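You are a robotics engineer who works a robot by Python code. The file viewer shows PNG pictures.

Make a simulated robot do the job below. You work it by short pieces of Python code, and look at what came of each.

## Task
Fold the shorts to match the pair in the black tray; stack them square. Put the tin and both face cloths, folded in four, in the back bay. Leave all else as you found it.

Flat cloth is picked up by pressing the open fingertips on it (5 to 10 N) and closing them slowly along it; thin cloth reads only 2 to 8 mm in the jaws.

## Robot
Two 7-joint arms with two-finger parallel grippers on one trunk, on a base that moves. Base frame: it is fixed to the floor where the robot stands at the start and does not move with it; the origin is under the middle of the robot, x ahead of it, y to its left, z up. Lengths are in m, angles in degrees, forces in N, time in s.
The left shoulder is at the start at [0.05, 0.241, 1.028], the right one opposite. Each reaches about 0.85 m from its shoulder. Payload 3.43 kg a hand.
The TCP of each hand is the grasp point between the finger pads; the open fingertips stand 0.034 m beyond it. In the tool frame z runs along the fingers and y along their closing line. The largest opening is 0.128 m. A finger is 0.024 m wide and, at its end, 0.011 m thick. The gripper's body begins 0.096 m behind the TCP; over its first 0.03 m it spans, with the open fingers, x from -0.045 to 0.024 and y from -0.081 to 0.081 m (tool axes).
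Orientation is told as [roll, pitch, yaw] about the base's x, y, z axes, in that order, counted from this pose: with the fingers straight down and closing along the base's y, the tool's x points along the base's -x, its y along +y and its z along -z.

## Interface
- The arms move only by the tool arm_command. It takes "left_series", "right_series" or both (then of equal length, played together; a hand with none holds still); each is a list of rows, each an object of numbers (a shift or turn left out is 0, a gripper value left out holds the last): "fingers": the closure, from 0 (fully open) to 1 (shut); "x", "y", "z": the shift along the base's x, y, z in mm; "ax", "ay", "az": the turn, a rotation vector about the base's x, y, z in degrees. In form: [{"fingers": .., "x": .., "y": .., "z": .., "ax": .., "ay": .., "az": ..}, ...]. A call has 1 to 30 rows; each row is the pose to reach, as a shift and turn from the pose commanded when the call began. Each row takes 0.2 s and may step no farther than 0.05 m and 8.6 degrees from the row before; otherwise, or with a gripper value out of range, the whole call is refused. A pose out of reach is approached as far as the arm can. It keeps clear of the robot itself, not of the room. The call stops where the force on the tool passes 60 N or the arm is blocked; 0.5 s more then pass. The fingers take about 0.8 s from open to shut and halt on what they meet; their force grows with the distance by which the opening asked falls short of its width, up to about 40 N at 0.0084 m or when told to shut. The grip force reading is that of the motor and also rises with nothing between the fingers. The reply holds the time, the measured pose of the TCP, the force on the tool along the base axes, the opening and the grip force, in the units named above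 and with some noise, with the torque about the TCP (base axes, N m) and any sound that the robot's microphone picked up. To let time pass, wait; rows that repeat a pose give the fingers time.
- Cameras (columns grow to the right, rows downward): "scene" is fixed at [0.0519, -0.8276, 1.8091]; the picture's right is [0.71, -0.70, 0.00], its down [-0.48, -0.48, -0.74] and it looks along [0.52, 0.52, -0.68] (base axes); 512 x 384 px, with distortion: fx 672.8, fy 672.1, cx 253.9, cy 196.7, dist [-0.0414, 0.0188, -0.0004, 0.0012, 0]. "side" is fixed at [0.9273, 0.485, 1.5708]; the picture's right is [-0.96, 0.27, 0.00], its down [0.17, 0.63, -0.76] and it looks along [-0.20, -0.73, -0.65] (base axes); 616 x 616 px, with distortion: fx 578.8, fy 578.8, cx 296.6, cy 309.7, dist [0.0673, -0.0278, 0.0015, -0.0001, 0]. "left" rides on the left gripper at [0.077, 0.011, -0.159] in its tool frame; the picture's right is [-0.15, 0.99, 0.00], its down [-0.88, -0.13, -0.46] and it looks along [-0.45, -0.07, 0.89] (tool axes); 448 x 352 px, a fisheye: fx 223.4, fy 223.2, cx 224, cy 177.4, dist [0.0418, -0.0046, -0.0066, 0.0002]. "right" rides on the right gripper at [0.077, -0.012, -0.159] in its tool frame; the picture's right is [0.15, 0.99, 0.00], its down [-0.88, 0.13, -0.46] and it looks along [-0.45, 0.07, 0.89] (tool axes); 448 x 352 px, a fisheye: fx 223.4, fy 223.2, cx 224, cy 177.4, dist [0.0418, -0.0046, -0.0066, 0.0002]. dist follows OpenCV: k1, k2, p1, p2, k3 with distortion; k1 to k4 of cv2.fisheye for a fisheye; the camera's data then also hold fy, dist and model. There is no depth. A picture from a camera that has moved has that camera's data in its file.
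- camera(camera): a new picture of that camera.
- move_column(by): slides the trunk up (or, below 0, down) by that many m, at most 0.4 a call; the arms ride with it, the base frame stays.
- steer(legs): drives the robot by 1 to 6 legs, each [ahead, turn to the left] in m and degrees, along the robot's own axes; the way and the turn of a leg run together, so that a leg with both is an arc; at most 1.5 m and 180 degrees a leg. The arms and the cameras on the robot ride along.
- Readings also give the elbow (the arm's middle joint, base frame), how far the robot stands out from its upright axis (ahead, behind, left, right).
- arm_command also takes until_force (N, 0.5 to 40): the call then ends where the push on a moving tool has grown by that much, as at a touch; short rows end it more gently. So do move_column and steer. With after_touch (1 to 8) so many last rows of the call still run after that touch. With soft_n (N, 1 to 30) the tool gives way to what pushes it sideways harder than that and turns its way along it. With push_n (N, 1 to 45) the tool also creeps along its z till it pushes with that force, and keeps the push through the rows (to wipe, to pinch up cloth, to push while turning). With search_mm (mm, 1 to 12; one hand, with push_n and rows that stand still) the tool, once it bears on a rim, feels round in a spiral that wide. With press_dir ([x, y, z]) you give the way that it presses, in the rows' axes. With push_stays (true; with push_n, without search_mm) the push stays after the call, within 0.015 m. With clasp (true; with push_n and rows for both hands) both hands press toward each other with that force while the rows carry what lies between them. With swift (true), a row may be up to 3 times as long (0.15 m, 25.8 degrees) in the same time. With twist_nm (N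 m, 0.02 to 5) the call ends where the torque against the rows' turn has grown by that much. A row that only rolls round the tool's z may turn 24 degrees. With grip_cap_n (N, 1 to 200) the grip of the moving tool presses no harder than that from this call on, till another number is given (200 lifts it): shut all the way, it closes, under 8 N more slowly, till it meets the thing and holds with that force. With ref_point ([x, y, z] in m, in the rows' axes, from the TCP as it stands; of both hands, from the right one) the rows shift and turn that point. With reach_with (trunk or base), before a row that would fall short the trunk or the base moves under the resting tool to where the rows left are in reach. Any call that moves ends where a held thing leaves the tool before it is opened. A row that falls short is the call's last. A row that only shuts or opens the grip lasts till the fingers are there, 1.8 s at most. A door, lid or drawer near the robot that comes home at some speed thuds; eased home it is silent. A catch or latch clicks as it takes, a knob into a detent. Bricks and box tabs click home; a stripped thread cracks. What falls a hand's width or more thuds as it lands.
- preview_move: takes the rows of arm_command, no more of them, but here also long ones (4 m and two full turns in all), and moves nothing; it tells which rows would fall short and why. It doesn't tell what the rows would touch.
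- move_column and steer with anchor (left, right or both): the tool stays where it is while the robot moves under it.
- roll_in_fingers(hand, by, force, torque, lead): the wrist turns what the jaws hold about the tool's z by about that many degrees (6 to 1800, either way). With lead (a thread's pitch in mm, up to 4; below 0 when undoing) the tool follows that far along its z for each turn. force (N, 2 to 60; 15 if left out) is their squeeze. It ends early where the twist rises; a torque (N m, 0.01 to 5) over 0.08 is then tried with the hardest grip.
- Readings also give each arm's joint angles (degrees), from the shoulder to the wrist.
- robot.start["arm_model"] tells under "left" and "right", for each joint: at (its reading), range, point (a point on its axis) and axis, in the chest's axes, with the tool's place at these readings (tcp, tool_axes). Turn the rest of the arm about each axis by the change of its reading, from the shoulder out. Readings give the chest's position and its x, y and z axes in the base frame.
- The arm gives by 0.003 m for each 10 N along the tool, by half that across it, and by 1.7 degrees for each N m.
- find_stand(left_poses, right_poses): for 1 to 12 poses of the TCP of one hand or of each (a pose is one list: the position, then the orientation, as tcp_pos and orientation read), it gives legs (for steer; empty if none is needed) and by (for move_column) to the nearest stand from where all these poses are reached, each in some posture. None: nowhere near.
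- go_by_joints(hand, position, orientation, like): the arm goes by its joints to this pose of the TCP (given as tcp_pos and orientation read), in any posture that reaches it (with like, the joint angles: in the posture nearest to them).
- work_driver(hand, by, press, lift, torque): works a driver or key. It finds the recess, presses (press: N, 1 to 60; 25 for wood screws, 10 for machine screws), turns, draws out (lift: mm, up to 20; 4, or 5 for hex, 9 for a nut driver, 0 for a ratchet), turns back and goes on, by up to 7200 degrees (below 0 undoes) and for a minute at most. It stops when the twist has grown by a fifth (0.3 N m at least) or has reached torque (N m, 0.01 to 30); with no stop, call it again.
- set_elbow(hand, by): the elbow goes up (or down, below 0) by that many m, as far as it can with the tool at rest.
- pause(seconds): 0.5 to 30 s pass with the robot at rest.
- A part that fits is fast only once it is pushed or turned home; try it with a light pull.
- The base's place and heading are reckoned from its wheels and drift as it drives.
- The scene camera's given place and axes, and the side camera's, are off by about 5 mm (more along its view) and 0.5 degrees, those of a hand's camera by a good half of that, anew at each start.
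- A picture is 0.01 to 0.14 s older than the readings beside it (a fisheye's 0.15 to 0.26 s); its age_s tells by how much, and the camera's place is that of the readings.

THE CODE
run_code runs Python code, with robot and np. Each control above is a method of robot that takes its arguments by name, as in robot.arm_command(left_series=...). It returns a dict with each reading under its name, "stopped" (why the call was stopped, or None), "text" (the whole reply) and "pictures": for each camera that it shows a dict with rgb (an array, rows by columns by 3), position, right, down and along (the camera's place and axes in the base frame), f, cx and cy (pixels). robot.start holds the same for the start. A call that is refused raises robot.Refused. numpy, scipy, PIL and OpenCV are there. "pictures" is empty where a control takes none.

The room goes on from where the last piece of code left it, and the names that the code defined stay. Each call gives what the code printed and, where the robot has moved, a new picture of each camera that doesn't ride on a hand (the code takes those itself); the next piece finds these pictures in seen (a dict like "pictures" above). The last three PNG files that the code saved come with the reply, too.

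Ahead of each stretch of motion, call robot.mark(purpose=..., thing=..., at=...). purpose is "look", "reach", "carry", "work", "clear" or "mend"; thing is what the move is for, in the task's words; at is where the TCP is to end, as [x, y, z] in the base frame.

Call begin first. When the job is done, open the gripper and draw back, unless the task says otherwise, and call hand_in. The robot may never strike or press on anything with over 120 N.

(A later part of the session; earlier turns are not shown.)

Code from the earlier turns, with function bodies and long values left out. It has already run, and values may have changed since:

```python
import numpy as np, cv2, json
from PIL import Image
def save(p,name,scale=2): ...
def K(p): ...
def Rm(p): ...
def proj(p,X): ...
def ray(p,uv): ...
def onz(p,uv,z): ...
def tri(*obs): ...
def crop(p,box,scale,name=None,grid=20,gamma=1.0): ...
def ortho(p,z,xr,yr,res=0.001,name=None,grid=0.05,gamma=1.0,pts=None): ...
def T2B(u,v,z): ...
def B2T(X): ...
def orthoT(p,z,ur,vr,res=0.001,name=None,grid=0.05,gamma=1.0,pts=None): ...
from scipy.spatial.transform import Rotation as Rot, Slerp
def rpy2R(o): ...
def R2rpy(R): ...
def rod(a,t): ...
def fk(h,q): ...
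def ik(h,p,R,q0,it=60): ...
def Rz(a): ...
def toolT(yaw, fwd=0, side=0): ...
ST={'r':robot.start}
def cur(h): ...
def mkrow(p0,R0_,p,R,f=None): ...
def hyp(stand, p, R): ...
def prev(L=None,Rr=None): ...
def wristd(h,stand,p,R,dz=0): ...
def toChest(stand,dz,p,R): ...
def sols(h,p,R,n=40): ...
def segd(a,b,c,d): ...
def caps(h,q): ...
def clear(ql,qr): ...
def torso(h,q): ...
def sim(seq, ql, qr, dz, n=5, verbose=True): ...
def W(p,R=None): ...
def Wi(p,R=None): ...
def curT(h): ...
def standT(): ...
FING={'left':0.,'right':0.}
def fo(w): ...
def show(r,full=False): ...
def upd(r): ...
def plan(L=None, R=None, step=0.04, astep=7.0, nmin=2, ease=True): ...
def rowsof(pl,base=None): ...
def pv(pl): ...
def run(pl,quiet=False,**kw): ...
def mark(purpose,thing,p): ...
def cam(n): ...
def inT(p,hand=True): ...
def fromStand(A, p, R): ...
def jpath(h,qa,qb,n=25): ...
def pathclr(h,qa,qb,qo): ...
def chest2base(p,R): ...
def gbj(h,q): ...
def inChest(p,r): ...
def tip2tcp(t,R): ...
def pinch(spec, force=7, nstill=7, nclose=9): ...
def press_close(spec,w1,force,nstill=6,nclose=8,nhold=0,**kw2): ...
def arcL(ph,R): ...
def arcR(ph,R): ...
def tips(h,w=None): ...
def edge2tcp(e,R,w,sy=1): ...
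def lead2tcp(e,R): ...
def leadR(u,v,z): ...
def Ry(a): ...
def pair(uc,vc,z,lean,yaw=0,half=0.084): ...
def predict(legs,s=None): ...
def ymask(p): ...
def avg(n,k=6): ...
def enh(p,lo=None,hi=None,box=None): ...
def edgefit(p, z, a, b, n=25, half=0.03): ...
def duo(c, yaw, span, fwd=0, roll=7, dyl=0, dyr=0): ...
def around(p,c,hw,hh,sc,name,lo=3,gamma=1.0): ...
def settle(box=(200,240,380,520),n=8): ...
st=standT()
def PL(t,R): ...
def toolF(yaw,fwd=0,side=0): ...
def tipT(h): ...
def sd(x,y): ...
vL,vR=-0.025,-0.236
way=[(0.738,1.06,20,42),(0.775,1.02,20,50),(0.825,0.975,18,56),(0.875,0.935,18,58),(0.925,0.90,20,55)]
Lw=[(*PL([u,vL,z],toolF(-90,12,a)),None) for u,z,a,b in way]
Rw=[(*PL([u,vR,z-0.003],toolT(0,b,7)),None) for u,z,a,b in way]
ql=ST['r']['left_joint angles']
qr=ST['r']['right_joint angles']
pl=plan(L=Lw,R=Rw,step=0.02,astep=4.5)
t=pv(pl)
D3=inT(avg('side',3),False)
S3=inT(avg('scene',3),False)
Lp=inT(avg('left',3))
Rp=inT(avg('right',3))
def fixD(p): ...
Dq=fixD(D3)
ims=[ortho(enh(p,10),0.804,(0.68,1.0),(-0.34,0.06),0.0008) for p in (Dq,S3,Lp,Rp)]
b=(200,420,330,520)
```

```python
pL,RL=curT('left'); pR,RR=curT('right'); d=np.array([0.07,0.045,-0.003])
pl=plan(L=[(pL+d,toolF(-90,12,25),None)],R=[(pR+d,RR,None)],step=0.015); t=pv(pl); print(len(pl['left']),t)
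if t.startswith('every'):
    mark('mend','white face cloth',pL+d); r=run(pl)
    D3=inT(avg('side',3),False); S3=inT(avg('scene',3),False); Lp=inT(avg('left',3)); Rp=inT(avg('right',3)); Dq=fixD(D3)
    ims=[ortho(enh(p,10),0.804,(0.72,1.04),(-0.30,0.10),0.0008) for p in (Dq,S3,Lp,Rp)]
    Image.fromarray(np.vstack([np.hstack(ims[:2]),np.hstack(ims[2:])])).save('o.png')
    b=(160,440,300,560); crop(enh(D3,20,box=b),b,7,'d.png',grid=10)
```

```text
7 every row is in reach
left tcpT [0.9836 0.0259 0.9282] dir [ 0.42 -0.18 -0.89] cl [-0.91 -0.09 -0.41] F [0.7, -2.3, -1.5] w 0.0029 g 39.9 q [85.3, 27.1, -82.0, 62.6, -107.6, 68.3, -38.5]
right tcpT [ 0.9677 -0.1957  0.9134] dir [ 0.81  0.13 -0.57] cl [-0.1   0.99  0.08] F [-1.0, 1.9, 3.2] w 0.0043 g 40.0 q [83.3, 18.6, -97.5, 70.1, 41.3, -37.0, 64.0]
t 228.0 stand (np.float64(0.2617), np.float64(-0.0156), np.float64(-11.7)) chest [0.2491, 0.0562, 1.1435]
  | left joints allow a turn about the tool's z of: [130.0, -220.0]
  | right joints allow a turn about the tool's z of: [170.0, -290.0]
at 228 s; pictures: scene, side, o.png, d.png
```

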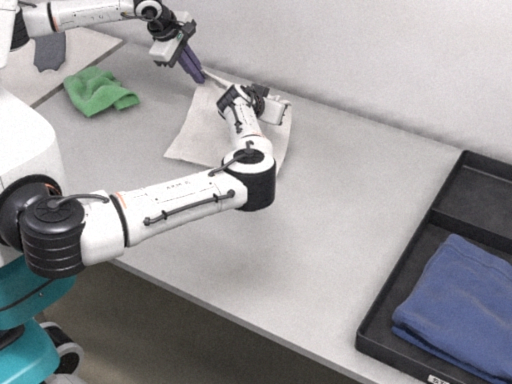

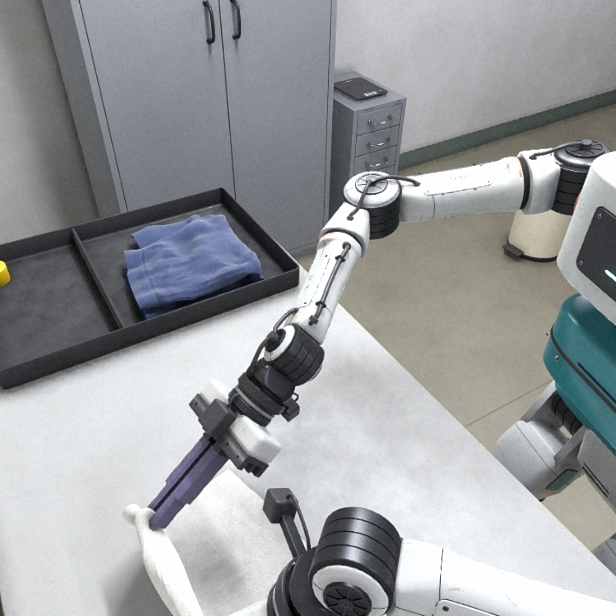

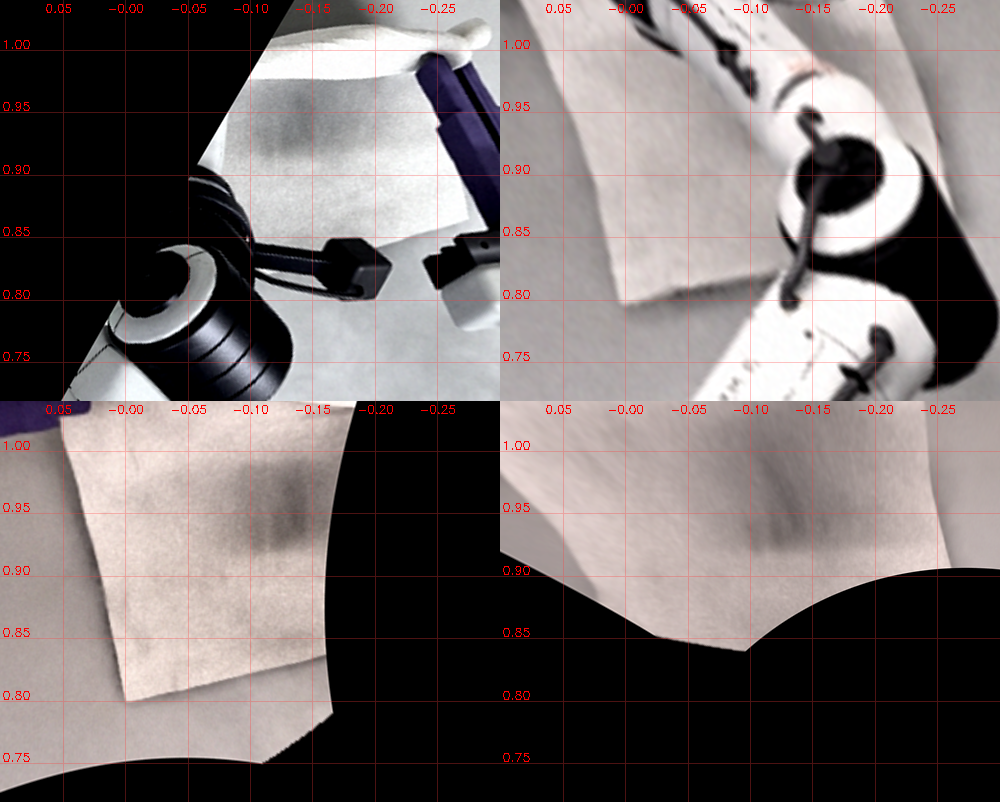

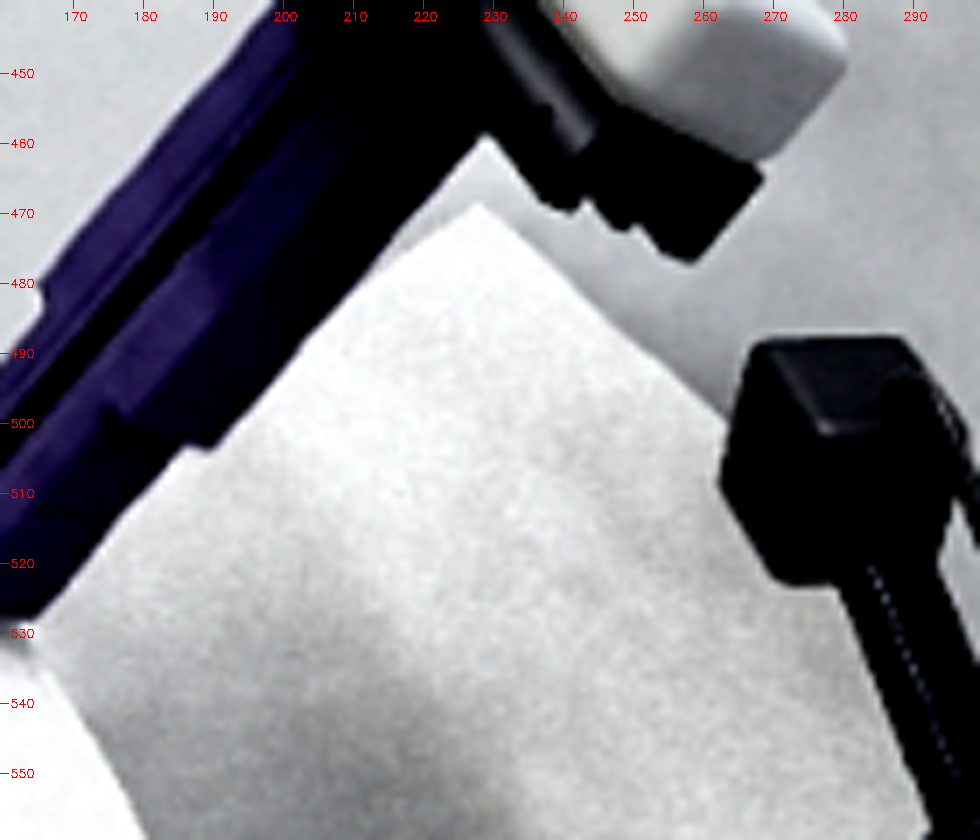

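```python
Cc=np.array([0.799,0.0,0]); Dd=onz(Dq,(228,468.5),0.804); print('D',Dd, 'C',onz(S3,(164,155),0.804))
Dd=np.array([0.862,-0.273,0]); e2=(Cc-Dd)/np.linalg.norm(Cc-Dd); e1=np.array([e2[1],-e2[0],0]); ya=np.degrees(np.arctan2(e1[1],e1[0])); print(ya,np.linalg.norm(Cc-Dd))
def CF(s,t,z): return Cc+e1*s-e2*t+np.array([0,0,z])
for h in('left','right'): q=tipT(h)-Cc; print(h,q@e1,-q@e2,q[2])
Lw=[(*PL(CF(s,t,z),toolF(-90+y,f,a)),None) for s,t,z,y,f,a in [(0.14,0.021,0.905,7,12,30),(0.085,0.019,0.888,11,12,38),(0.046,0.018,0.853,13,10,45),(0.029,0.018,0.824,13,9,47)]]
Rw=[(*PL(CF(s,t,z),toolT(y,f,a)),None) for s,t,z,y,f,a in [(0.115,0.231,0.905,7,48,7),(0.07,0.230,0.885,11,40,6),(0.033,0.229,0.848,13,33,4),(0.016,0.229,0.817,13,30,3)]]
ql=ST['r']['left_joint angles']; qr=ST['r']['right_joint angles']
sim([(st,curT('left'),curT('right'))]+[(st,l[:2],r_[:2]) for l,r_ in zip(Lw,Rw)],ql,qr,0.117)
pl=plan(L=Lw,R=Rw,step=0.018,astep=4); t=pv(pl); print(len(pl['left']),t)
```

```text
D [ 0.86507141 -0.27456503  0.804     ] C [0.80075885 0.00274085 0.804     ]
12.994616791916496 0.280174945346653
left 0.19821141463970998 0.025546015689361445 0.8979878118204021
right 0.14836326598404231 0.23066931176477126 0.894170703047564
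L [  85.   27.  -82.   62. -108.   68.  -39.] 0.000 0.233 | R [ 83.  18. -98.  69.  41. -37.  64.] 0.000 0.213 | clr (np.float64(0.098), 4, 3)
L [  85.   33.  -85.   87. -120.   73.  -11.] 0.000 0.24 | R [  89.   24. -100.   74.   64.  -37.   45.] 0.000 0.227 | clr (np.float64(0.08), 4, 3)
L [  83.   33.  -90.  103. -136.   80.   11.] 0.000 0.202 | R [  90.   27. -101.   79.   74.  -42.   36.] 0.000 0.234 | clr (np.float64(0.068), 4, 3)
L [  78.   28.  -96.  109. -149.   90.   25.] 0.000 0.164 | R [  90.   28. -103.   82.   76.  -47.   35.] 0.000 0.234 | clr (np.float64(0.06), 4, 3)
L [  75.   25. -100.  109. -154.   92.   29.] 0.000 0.148 | R [  88.   28. -105.   82.   75.  -47.   37.] 0.000 0.233 | clr (np.float64(0.06), 4, 3)
15 every row is in reach
at 228 s; pictures: scene, side
```

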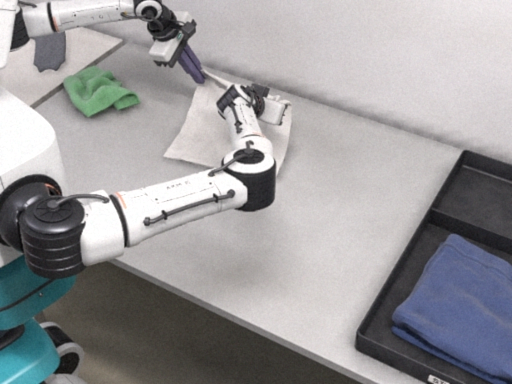

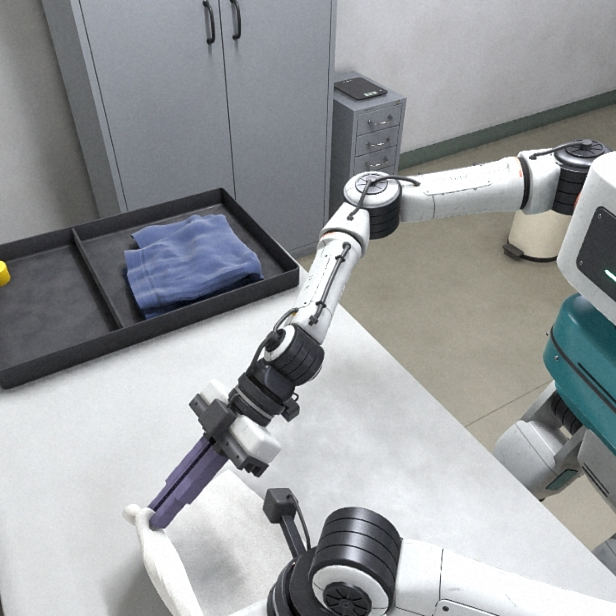

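```python
mark('work','white face cloth',Lw[-1][0]); r=run(pl)
def look4(ur,vr,z=0.808,res=0.0008,lo=10,name='o.png',k=3):
    global D3,S3,Lp,Rp,Dq
    D3=inT(avg('side',k),False); S3=inT(avg('scene',k),False); Lp=inT(avg('left',k)); Rp=inT(avg('right',k)); Dq=fixD(D3)
    ims=[ortho(enh(p,lo),z,ur,vr,res) for p in (Dq,S3,Lp,Rp)]
    Image.fromarray(np.vstack([np.hstack(ims[:2]),np.hstack(ims[2:])])).save(name)
look4((0.74,1.06),(-0.32,0.08))
save(enh(Lp,10),'l.png',2); save(enh(Rp,10),'r.png',2)
```

```text
left tcpT [ 0.8062 -0.0124  0.8467] dir [ 0.74  0.06 -0.67] cl [-0.64 -0.26 -0.73] F [1.2, -0.6, 0.0] w 0.0029 g 39.9 q [75.4, 25.3, -100.5, 109.2, -154.6, 92.2, 29.3]
right tcpT [ 0.8496 -0.2253  0.8466] dir [ 0.47  0.16 -0.87] cl [-0.25  0.97  0.05] F [0.1, 0.0, 3.2] w 0.0043 g 39.6 q [88.4, 28.3, -104.9, 82.8, 74.6, -47.5, 37.2]
t 231.6 stand (np.float64(0.2617), np.float64(-0.0157), np.float64(-11.7)) chest [0.2491, 0.0562, 1.145]
  | left joints allow a turn about the tool's z of: [240.0, -150.0]
  | right joints allow a turn about the tool's z of: [140.0, -210.0]
at 232 s; pictures: scene, side, o.png, l.png, r.png
```

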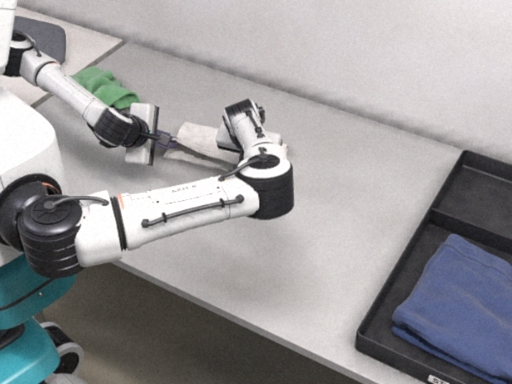

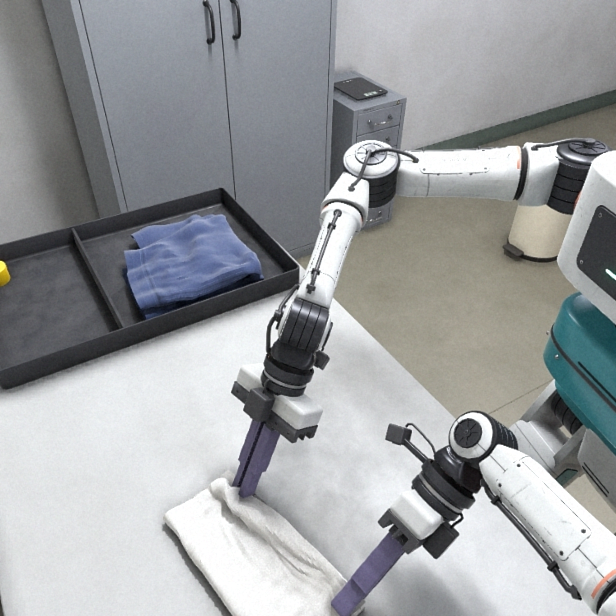

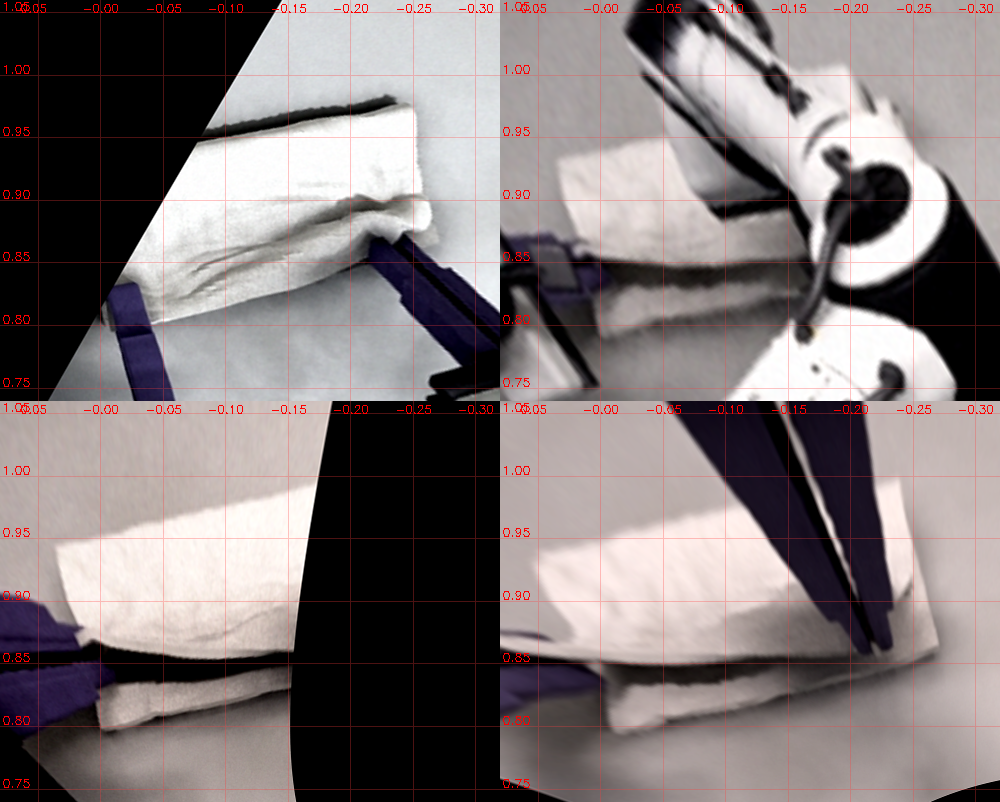

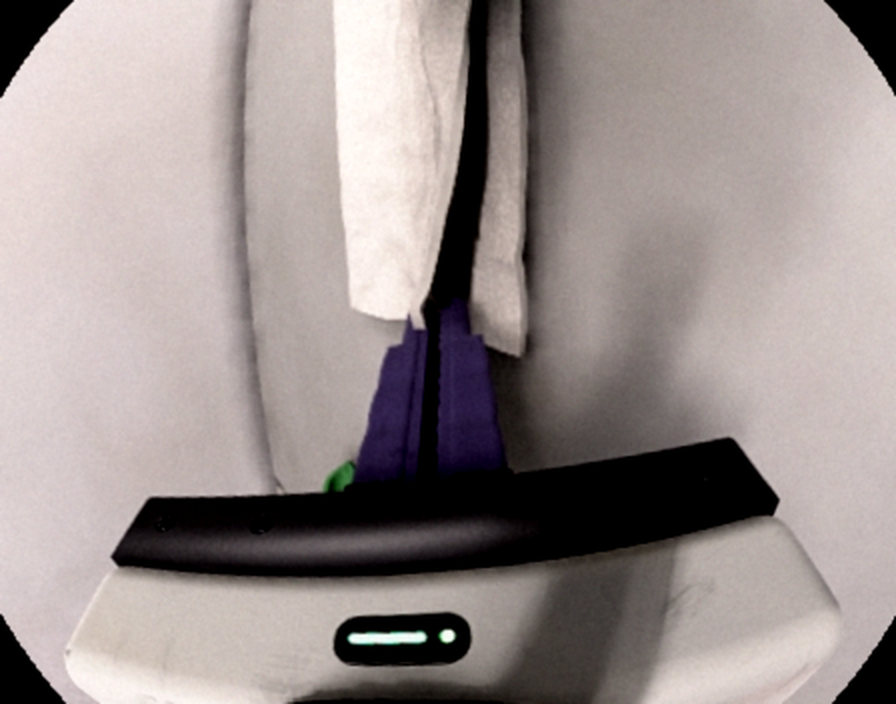

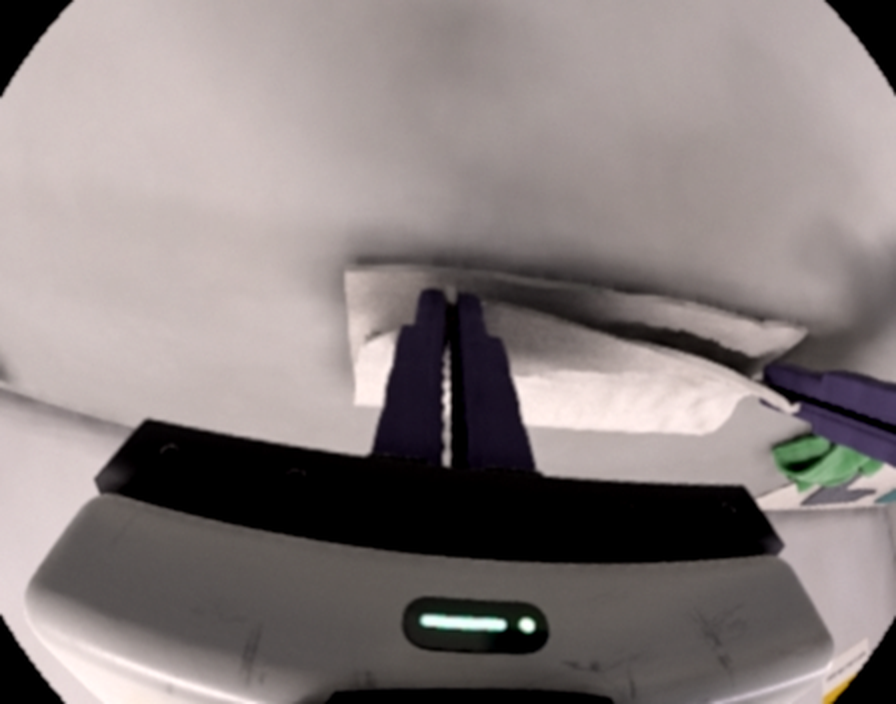

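```python
b=(155,450,295,560); crop(enh(D3,10,box=b),b,7,'d.png',grid=10)
b=(160,115,300,225); crop(enh(Rp,25,box=b),b,7,'r.png',grid=10)
b=(250,115,310,175); crop(enh(S3,25,box=b),b,12,'s.png',grid=10)
print(onz(Dq,(166,516),0.815),onz(Rp,(178,202),0.815),tri((Dq,(166,516)),(Rp,(178,202))))
```

```text
[ 0.97330203 -0.24099377  0.815     ] [ 0.98238448 -0.23913084  0.815     ] (array([ 0.97378864, -0.23964252,  0.81861236]), [0.0008, 0.0008])
at 232 s; pictures: d.png, r.png, s.png
```

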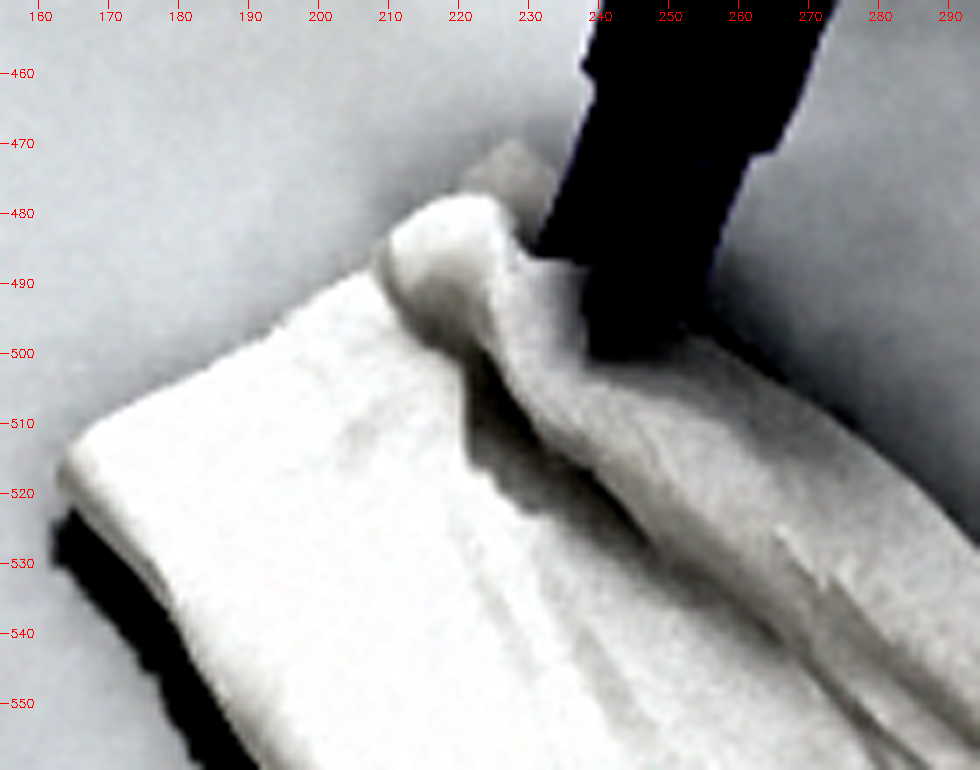

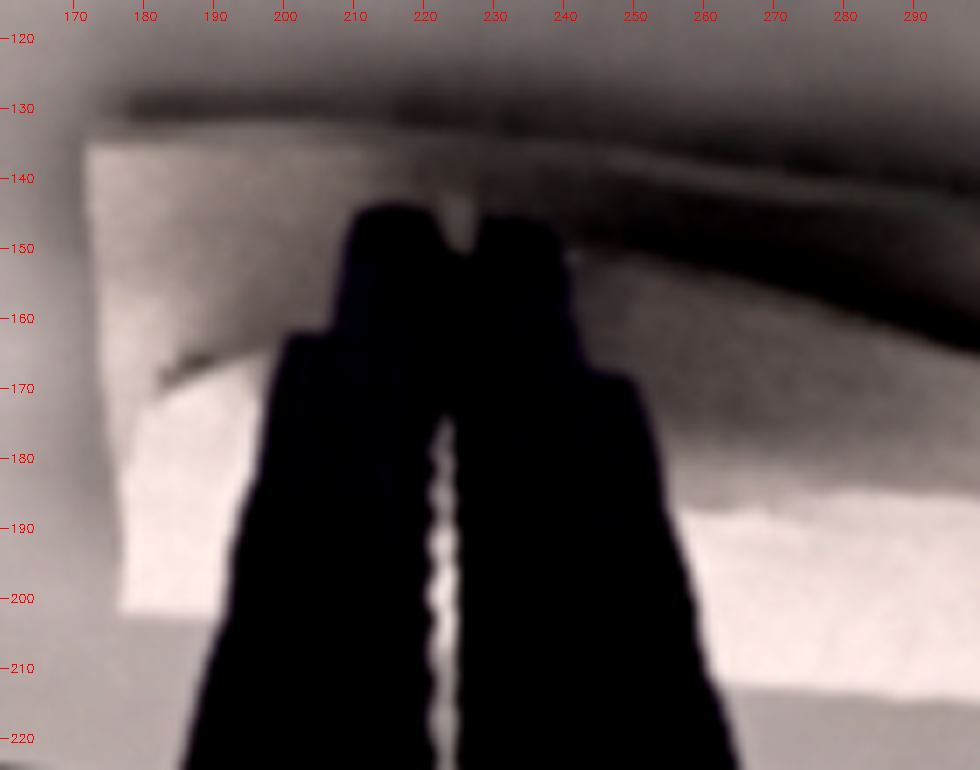

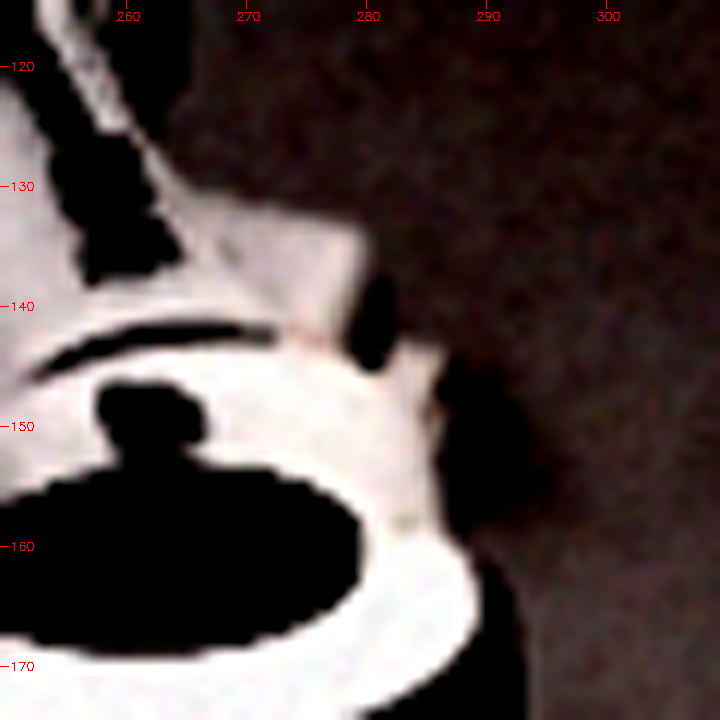

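```python
RLf=curT('left')[1]; RRf=toolT(13,30,0)
Lw=[(*PL(CF(0.029,0.018,0.824),RLf),fo(0.006)),(*PL(CF(0.028,0.018,0.826),RLf),fo(0.014)),(*PL(CF(0.027,0.018,0.827),RLf),fo(0.018)),(*PL(CF(0.024,0.018,0.827),RLf),None),
    (*PL(CF(-0.02,0.012,0.835),RLf),None),(*PL(CF(-0.06,-0.04,0.90),toolF(-77,12,35)),None),(*PL(CF(-0.07,-0.10,0.98),toolF(-77,12,30)),None)]
Rw=[(*PL(CF(0.013,0.230,0.8125),RRf),fo(0.006)),(*PL(CF(0.012,0.237,0.812),RRf),fo(0.02)),(*PL(CF(0.011,0.244,0.812),RRf),fo(0.034)),(*PL(CF(0.010,0.251,0.812),RRf),fo(0.046)),
    (*PL(CF(0.008,0.254,0.835),RRf),None),(*PL(CF(0.01,0.24,0.89),RRf),None),(*PL(CF(0.02,0.22,0.93),RRf),None)]
def rowsplan(L=None,R=None,reps=None):
    out={}
    for h,w in(('left',L),('right',R)):
        if not w: continue
        p0,R0_=curT(h); f0=FING[h]; l=[]
        for a,n in zip(w,reps):
            f1=f0 if len(a)<3 or a[2] is None else a[2]; sl=Slerp([0,1],Rot.from_matrix([R0_,a[1]]))
            for i in range(1,n+1): t=i/n; l.append((p0*(1-t)+np.asarray(a[0])*t,sl(t).as_matrix(),f0*(1-t)+f1*t))
            p0,R0_,f0=np.asarray(a[0]),a[1],f1
        out[h]=l
    return out
pl=rowsplan(Lw,Rw,[2,2,2,2,4,4,3]); t=pv(pl); print(t)
if t.startswith('every'):
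    mark('clear','white face cloth',Rw[-1][0]); r=run(pl)
    look4((0.74,1.06),(-0.32,0.08))
    b=(155,450,375,616); crop(enh(D3,10,box=b),b,4.5,'d.png',grid=10); save(enh(Rp,10),'r.png',2)
```

```text
every row is in reach
left tcpT [0.6903 0.084  1.0096] dir [ 0.53 -0.07 -0.85] cl [-0.82 -0.3  -0.49] F [1.6, -1.4, -0.3] w 0.0191 g 0.1 q [101.8, 52.2, -85.2, 140.8, -106.4, 94.7, 24.9]
right tcpT [ 0.851  -0.2132  0.9599] dir [ 0.48  0.11 -0.87] cl [-0.23  0.97 -0.  ] F [-0.2, -0.1, 0.6] w 0.046 g 0.2 q [100.7, 26.9, -101.9, 85.8, 81.8, -59.5, 38.4]
t 236.0 stand (np.float64(0.2618), np.float64(-0.0157), np.float64(-11.7)) chest [0.249, 0.0563, 1.144]
  | left joints allow a turn about the tool's z of: [200.0, -150.0]
  | right joints allow a turn about the tool's z of: [130.0, -210.0]
at 236 s; pictures: scene, side, o.png, d.png, r.png
```

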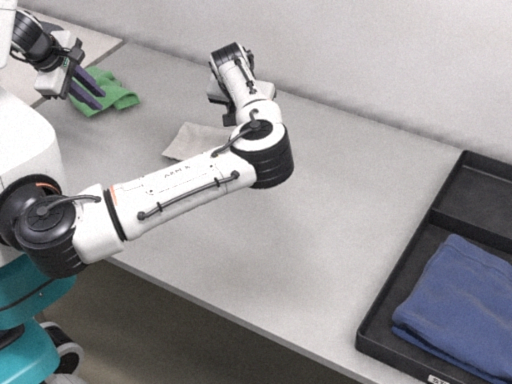

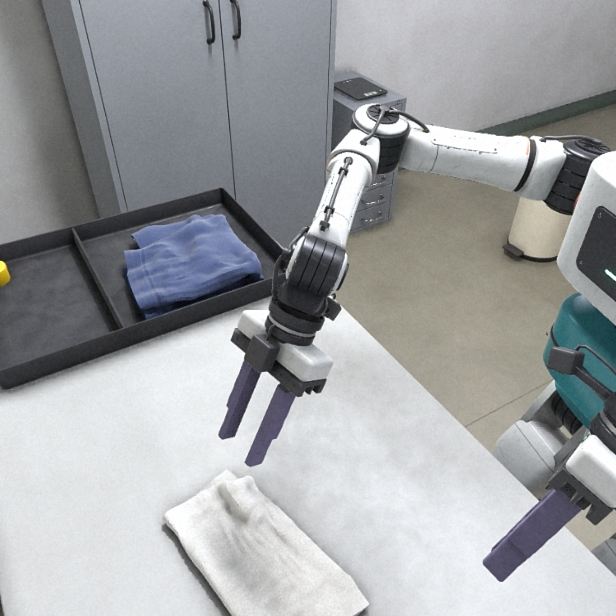

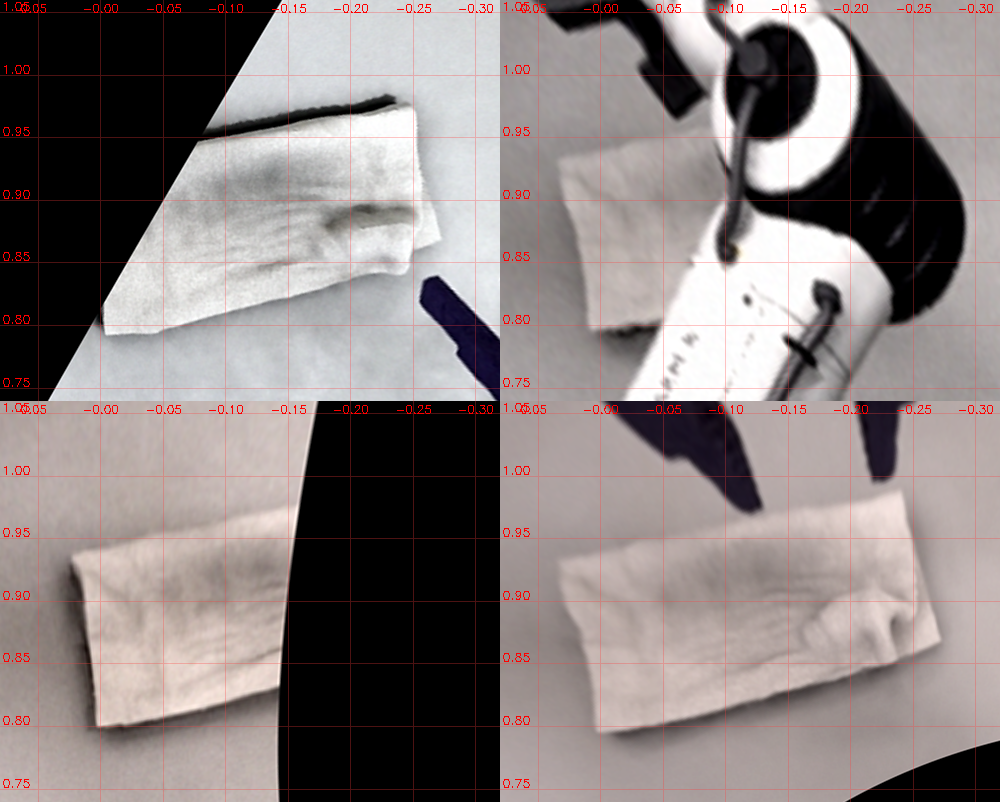

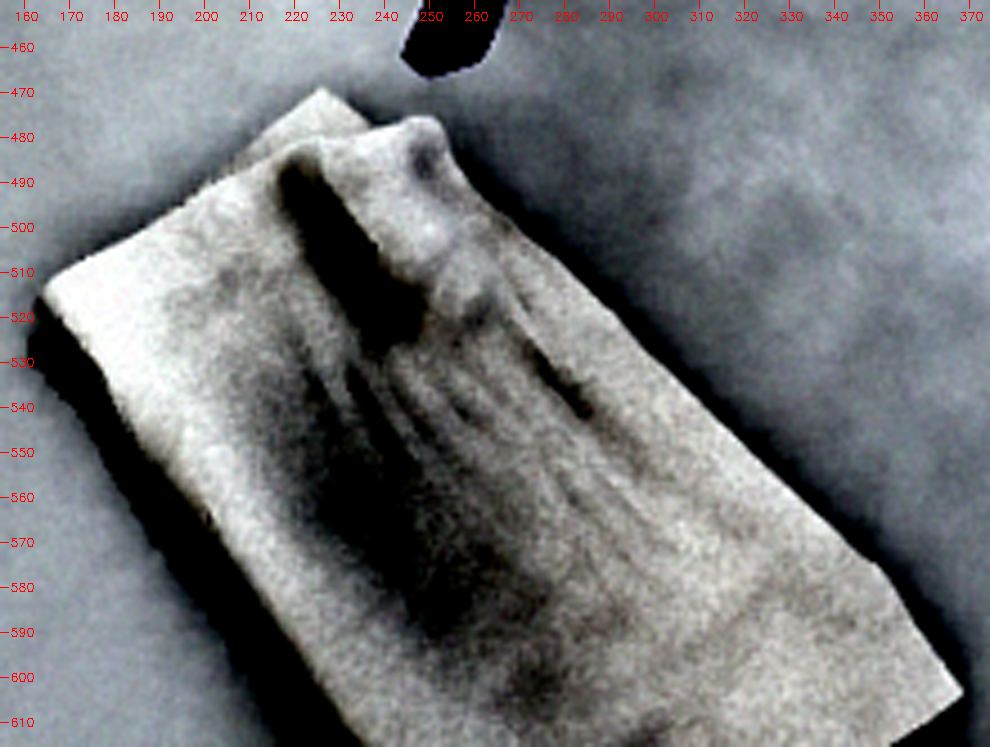

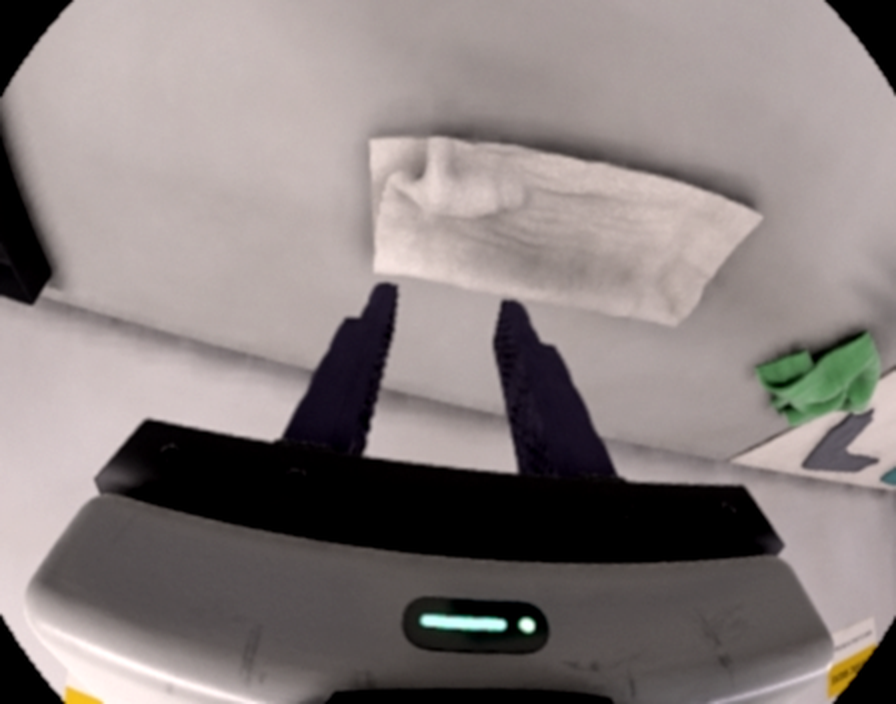

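```python
Rp=inT(avg('right',10)); D3=inT(avg('side',10),False); Dq=fixD(D3)
b=(175,55,275,145); crop(enh(Rp,30,box=b),b,10,'r.png',grid=10,gamma=1.5)
b=(195,455,285,535); crop(enh(D3,5,box=b),b,10,'d.png',grid=10)
for a,b_ in [((219,69),(248,476)),((218,100),(228,492)),((193,90),(222,482))]: print(tri((Rp,a),(Dq,b_)))
```

```text
(array([ 0.84683383, -0.23458632,  0.82086958]), [0.0024, 0.0024])
(array([ 0.88490703, -0.2209678 ,  0.82881807]), [0.0018, 0.0018])
(array([ 0.88616787, -0.25150349,  0.8180363 ]), [0.0028, 0.0028])
at 236 s; pictures: r.png, d.png
```

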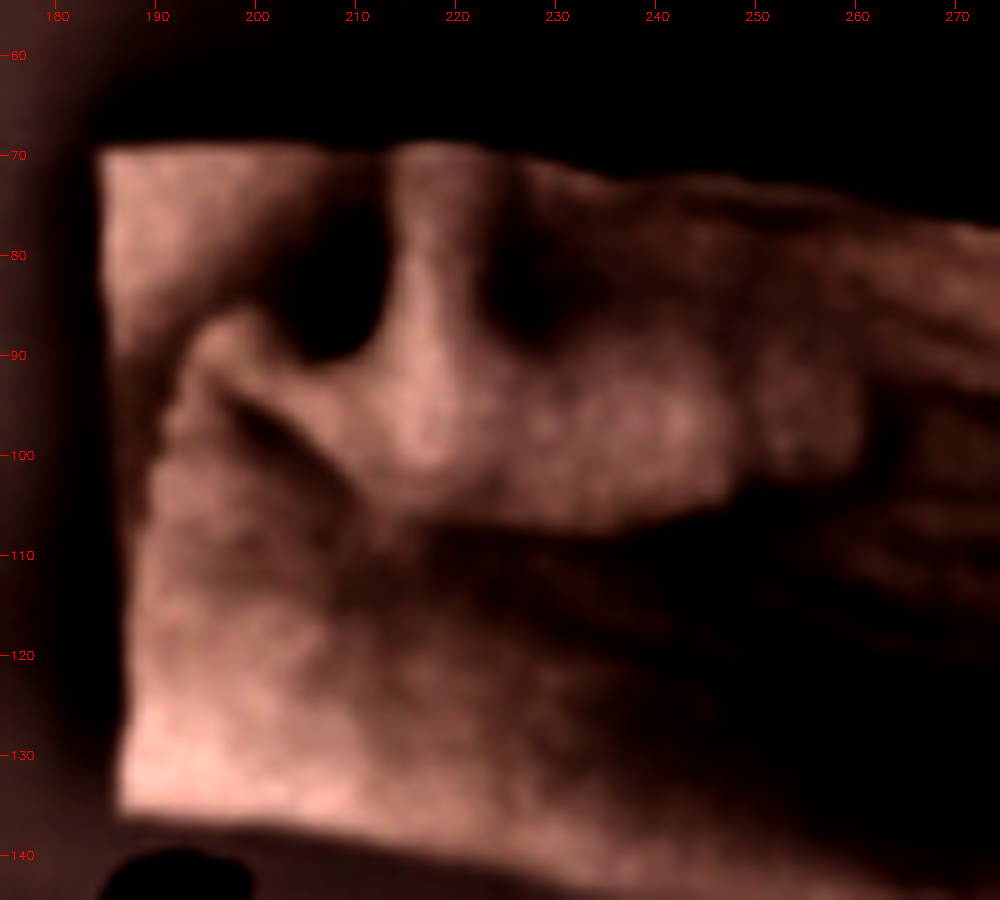

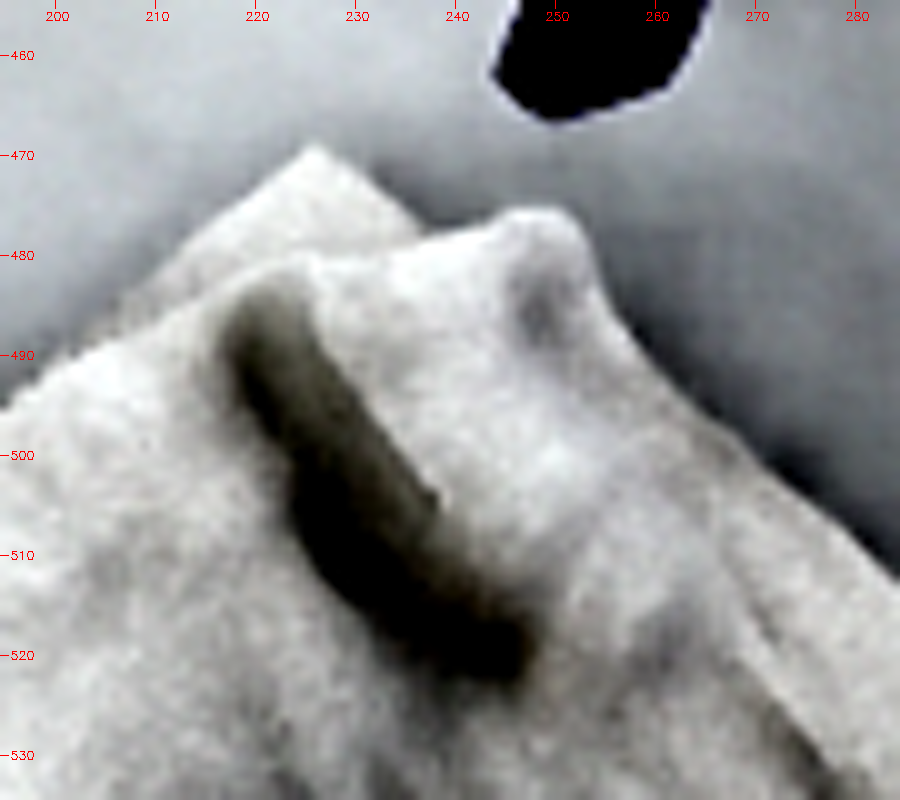

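```python
print({k:v for k,v in ST['r'].items() if 'stands out' in k})
mid=np.array([0.892,-0.121,0]); hy=11; E1=Rz(hy)@[1,0,0]; E2=Rz(hy)@[0,1,0]
RP=toolT(hy,25,0); tP=mid+E1*(0.005+0.011)+[0,0,0.822]
ql=ST['r']['left_joint angles']; qr=ST['r']['right_joint angles']; st=standT()
Lc=curT('left')
ql1,qr1=sim([(st,Lc,curT('right')),(st,Lc,PL(tP,RP)),(st,Lc,PL(tP+[-0.03,0,0.17],RP))],ql,qr,0.117)
def leanR(yaw,fwd,side):  # the pinch's tilt kept, then rolled about the (level) ridge
    return Rz(yaw)@Rot.from_euler('x',side,degrees=True).as_matrix()@toolT(0,fwd,0)
def carryPose(A,h,pose=None):
    p,R=pose or curT(h); s=standT(); M=Rz(A[2]-s[2]); return (M@(p-np.array([s[0],s[1],0]))+np.array([A[0],A[1],0]),M@R)
def bodylow(t,R):
    return sorted([tuple((t+R@np.array([x,y,-0.13])).round(3)) for x in(-0.045,0.024) for y in(-0.081,0.081)],key=lambda a:a[2])[:2], (t+R@np.array([0.095,-0.012,-0.18])).round(3)
for A in [(0.28,-0.45,0),(0.28,-0.50,10),(0.29,-0.55,18)]:
    print(A); Lc2=carryPose(A,'left')
    sim([(A,Lc2,carryPose(A,'right',PL(tP+[-0.03,0,0.17],RP))),(A,Lc2,PL([0.985,-0.95,0.95],leanR(0,25,-15))),(A,Lc2,PL([0.985,-0.90,0.87],leanR(0,25,-35))),(A,Lc2,PL([0.985,-0.85,0.825],leanR(0,25,-42)))],ql1,qr1,0.117)
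print(bodylow(np.array([0.985,-0.85,0.825]),leanR(0,25,-42)))
```

```text
{'stands out': [0.65, 0.28, 0.53, 0.43]}
L [ 102.   52.  -85.  141. -107.   95.   25.] 0.000 0.076 | R [ 101.   27. -102.   85.   82.  -59.   38.] 0.000 0.225 | clr (np.float64(0.207), 4, 1)
L [ 102.   52.  -85.  141. -107.   95.   25.] 0.000 0.076 | R [  89.    3. -104.   58.   81.  -56.   38.] 0.000 0.179 | clr (np.float64(0.144), 5, 3)
L [ 102.   52.  -85.  141. -107.   95.   25.] 0.000 0.076 | R [105.   9. -97.  69.  90. -72.  39.] 0.000 0.183 | clr (np.float64(0.139), 5, 3)
(0.28, -0.45, 0)
L [ 102.   52.  -85.  141. -107.   95.   25.] 0.000 0.076 | R [105.   9. -97.  69.  90. -72.  39.] 0.000 0.183 | clr (np.float64(0.151), 4, 4)
L [ 102.   52.  -85.  141. -107.   95.   25.] 0.000 0.076 | R [ 101.   42. -105.   46.   85.  -65.    4.] 0.000 0.264 | clr (np.float64(0.209), 4, 3)
L [ 102.   52.  -85.  141. -107.   95.   25.] 0.000 0.076 | R [  95.   33. -118.   59.   62.  -65.   31.] 0.000 0.249 | clr (np.float64(0.354), 4, 0)
L [ 102.   52.  -85.  141. -107.   95.   25.] 0.000 0.076 | R [  89.   23. -121.   56.   57.  -68.   41.] 0.000 0.227 | clr (np.float64(0.335), 4, 0)
(0.28, -0.5, 10)
L [ 102.   52.  -85.  141. -107.   95.   25.] 0.000 0.076 | R [105.   9. -97.  69.  90. -72.  39.] 0.000 0.183 | clr (np.float64(0.151), 4, 4)
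L [ 102.   52.  -85.  141. -107.   95.   25.] 0.000 0.076 | R [ 107.   60. -110.   69.   78.  -69.   18.] 0.000 0.297 | clr (np.float64(0.202), 4, 3)
L [ 102.   52.  -85.  141. -107.   95.   25.] 0.000 0.076 | R [  99.   47. -119.   76.   58.  -72.   42.] 0.000 0.276 | clr (np.float64(0.36), 4, 0)
L [ 102.   52.  -85.  141. -107.   95.   25.] 0.000 0.076 | R [  92.   36. -122.   71.   54.  -76.   51.] 0.000 0.254 | clr (np.float64(0.357), 4, 0)
(0.29, -0.55, 18)
L [ 102.   52.  -85.  141. -107.   95.   25.] 0.000 0.076 | R [105.   9. -97.  69.  90. -72.  39.] 0.000 0.183 | clr (np.float64(0.151), 4, 4)
L [ 102.   52.  -85.  141. -107.   95.   25.] 0.000 0.076 | R [ 114.   74. -113.   85.   72.  -75.   28.] 0.000 0.317 | clr (np.float64(0.193), 4, 3)
L [ 102.   52.  -85.  141. -107.   95.   25.] 0.000 0.076 | R [ 102.   57. -121.   89.   55.  -79.   50.] 0.000 0.292 | clr (np.float64(0.36), 4, 0)
L [ 102.   52.  -85.  141. -107.   95.   25.] 0.000 0.076 | R [  94.   44. -123.   82.   53.  -83.   59.] 0.000 0.271 | clr (np.float64(0.36), 4, 0)
([(np.float64(0.908), np.float64(-0.718), np.float64(0.851)), (np.float64(0.971), np.float64(-0.698), np.float64(0.872))], array([ 0.823, -0.777,  0.924]))
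at 236 s; pictures: none, as the robot has not moved
```

```python
RP=toolT(hy,23,0); tP=mid+E1*(0.005+0.011)+[0,0,0.822]
pl=plan(R=[(*PL(tP+[-0.005,-0.008,0.05],RP),fo(0.07)),(*PL(tP,RP),None)],step=0.03); t=pv(pl); print(t)
if t.startswith('every'):
    mark('reach','white face cloth',tip2tcp(tP,RP)); r=run(pl)
    Rp0=inT(cam('right'))
    r=press_close({'right':[0,0,0]},0.0,10.5,nstill=6,nclose=17,nhold=3)
    look4((0.74,1.06),(-0.32,0.08),k=2)
    save(enh(Rp,10),'r.png',2); save(enh(Rp0,10),'r0.png',2)
```

```text
every row is in reach
left tcpT [0.6902 0.0838 1.0094] dir [ 0.53 -0.07 -0.85] cl [-0.82 -0.3  -0.49] F [1.7, -1.8, -0.4] w 0.0191 g 0.0 q [101.7, 52.1, -85.4, 140.9, -106.7, 94.7, 25.1]
right tcpT [ 0.8948 -0.1207  0.8526] dir [ 0.39  0.07 -0.92] cl [-0.19  0.98  0.  ] F [-1.5, 0.6, 1.3] w 0.07 g 0.0 q [87.9, 2.0, -103.0, 55.2, 82.4, -58.5, 35.2]
t 237.8 stand (np.float64(0.2617), np.float64(-0.0156), np.float64(-11.7)) chest [0.2491, 0.0562, 1.1449]
  | right joints allow a turn about the tool's z of: [140.0, -200.0]
left tcpT [0.6895 0.0839 1.0098] dir [ 0.53 -0.07 -0.85] cl [-0.82 -0.3  -0.49] F [1.6, -2.0, -0.3] w 0.0191 g 0.1 q [101.7, 52.1, -85.4, 140.9, -106.7, 94.7, 25.1]
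right tcpT [ 0.8961 -0.1206  0.8416] dir [ 0.39  0.07 -0.92] cl [-0.19  0.98 -0.  ] F [-0.2, -1.2, 10.8] w 0.0104 g 37.5 q [86.4, 1.5, -102.9, 53.9, 81.3, -57.5, 34.8]
t 243.3 stand (np.float64(0.2617), np.float64(-0.0156), np.float64(-11.7)) chest [0.2482, 0.0561, 1.145]
  | right joints allow a turn about the tool's z of: [140.0, -200.0]
at 243 s; pictures: scene, side, o.png, r.png, r0.png
```

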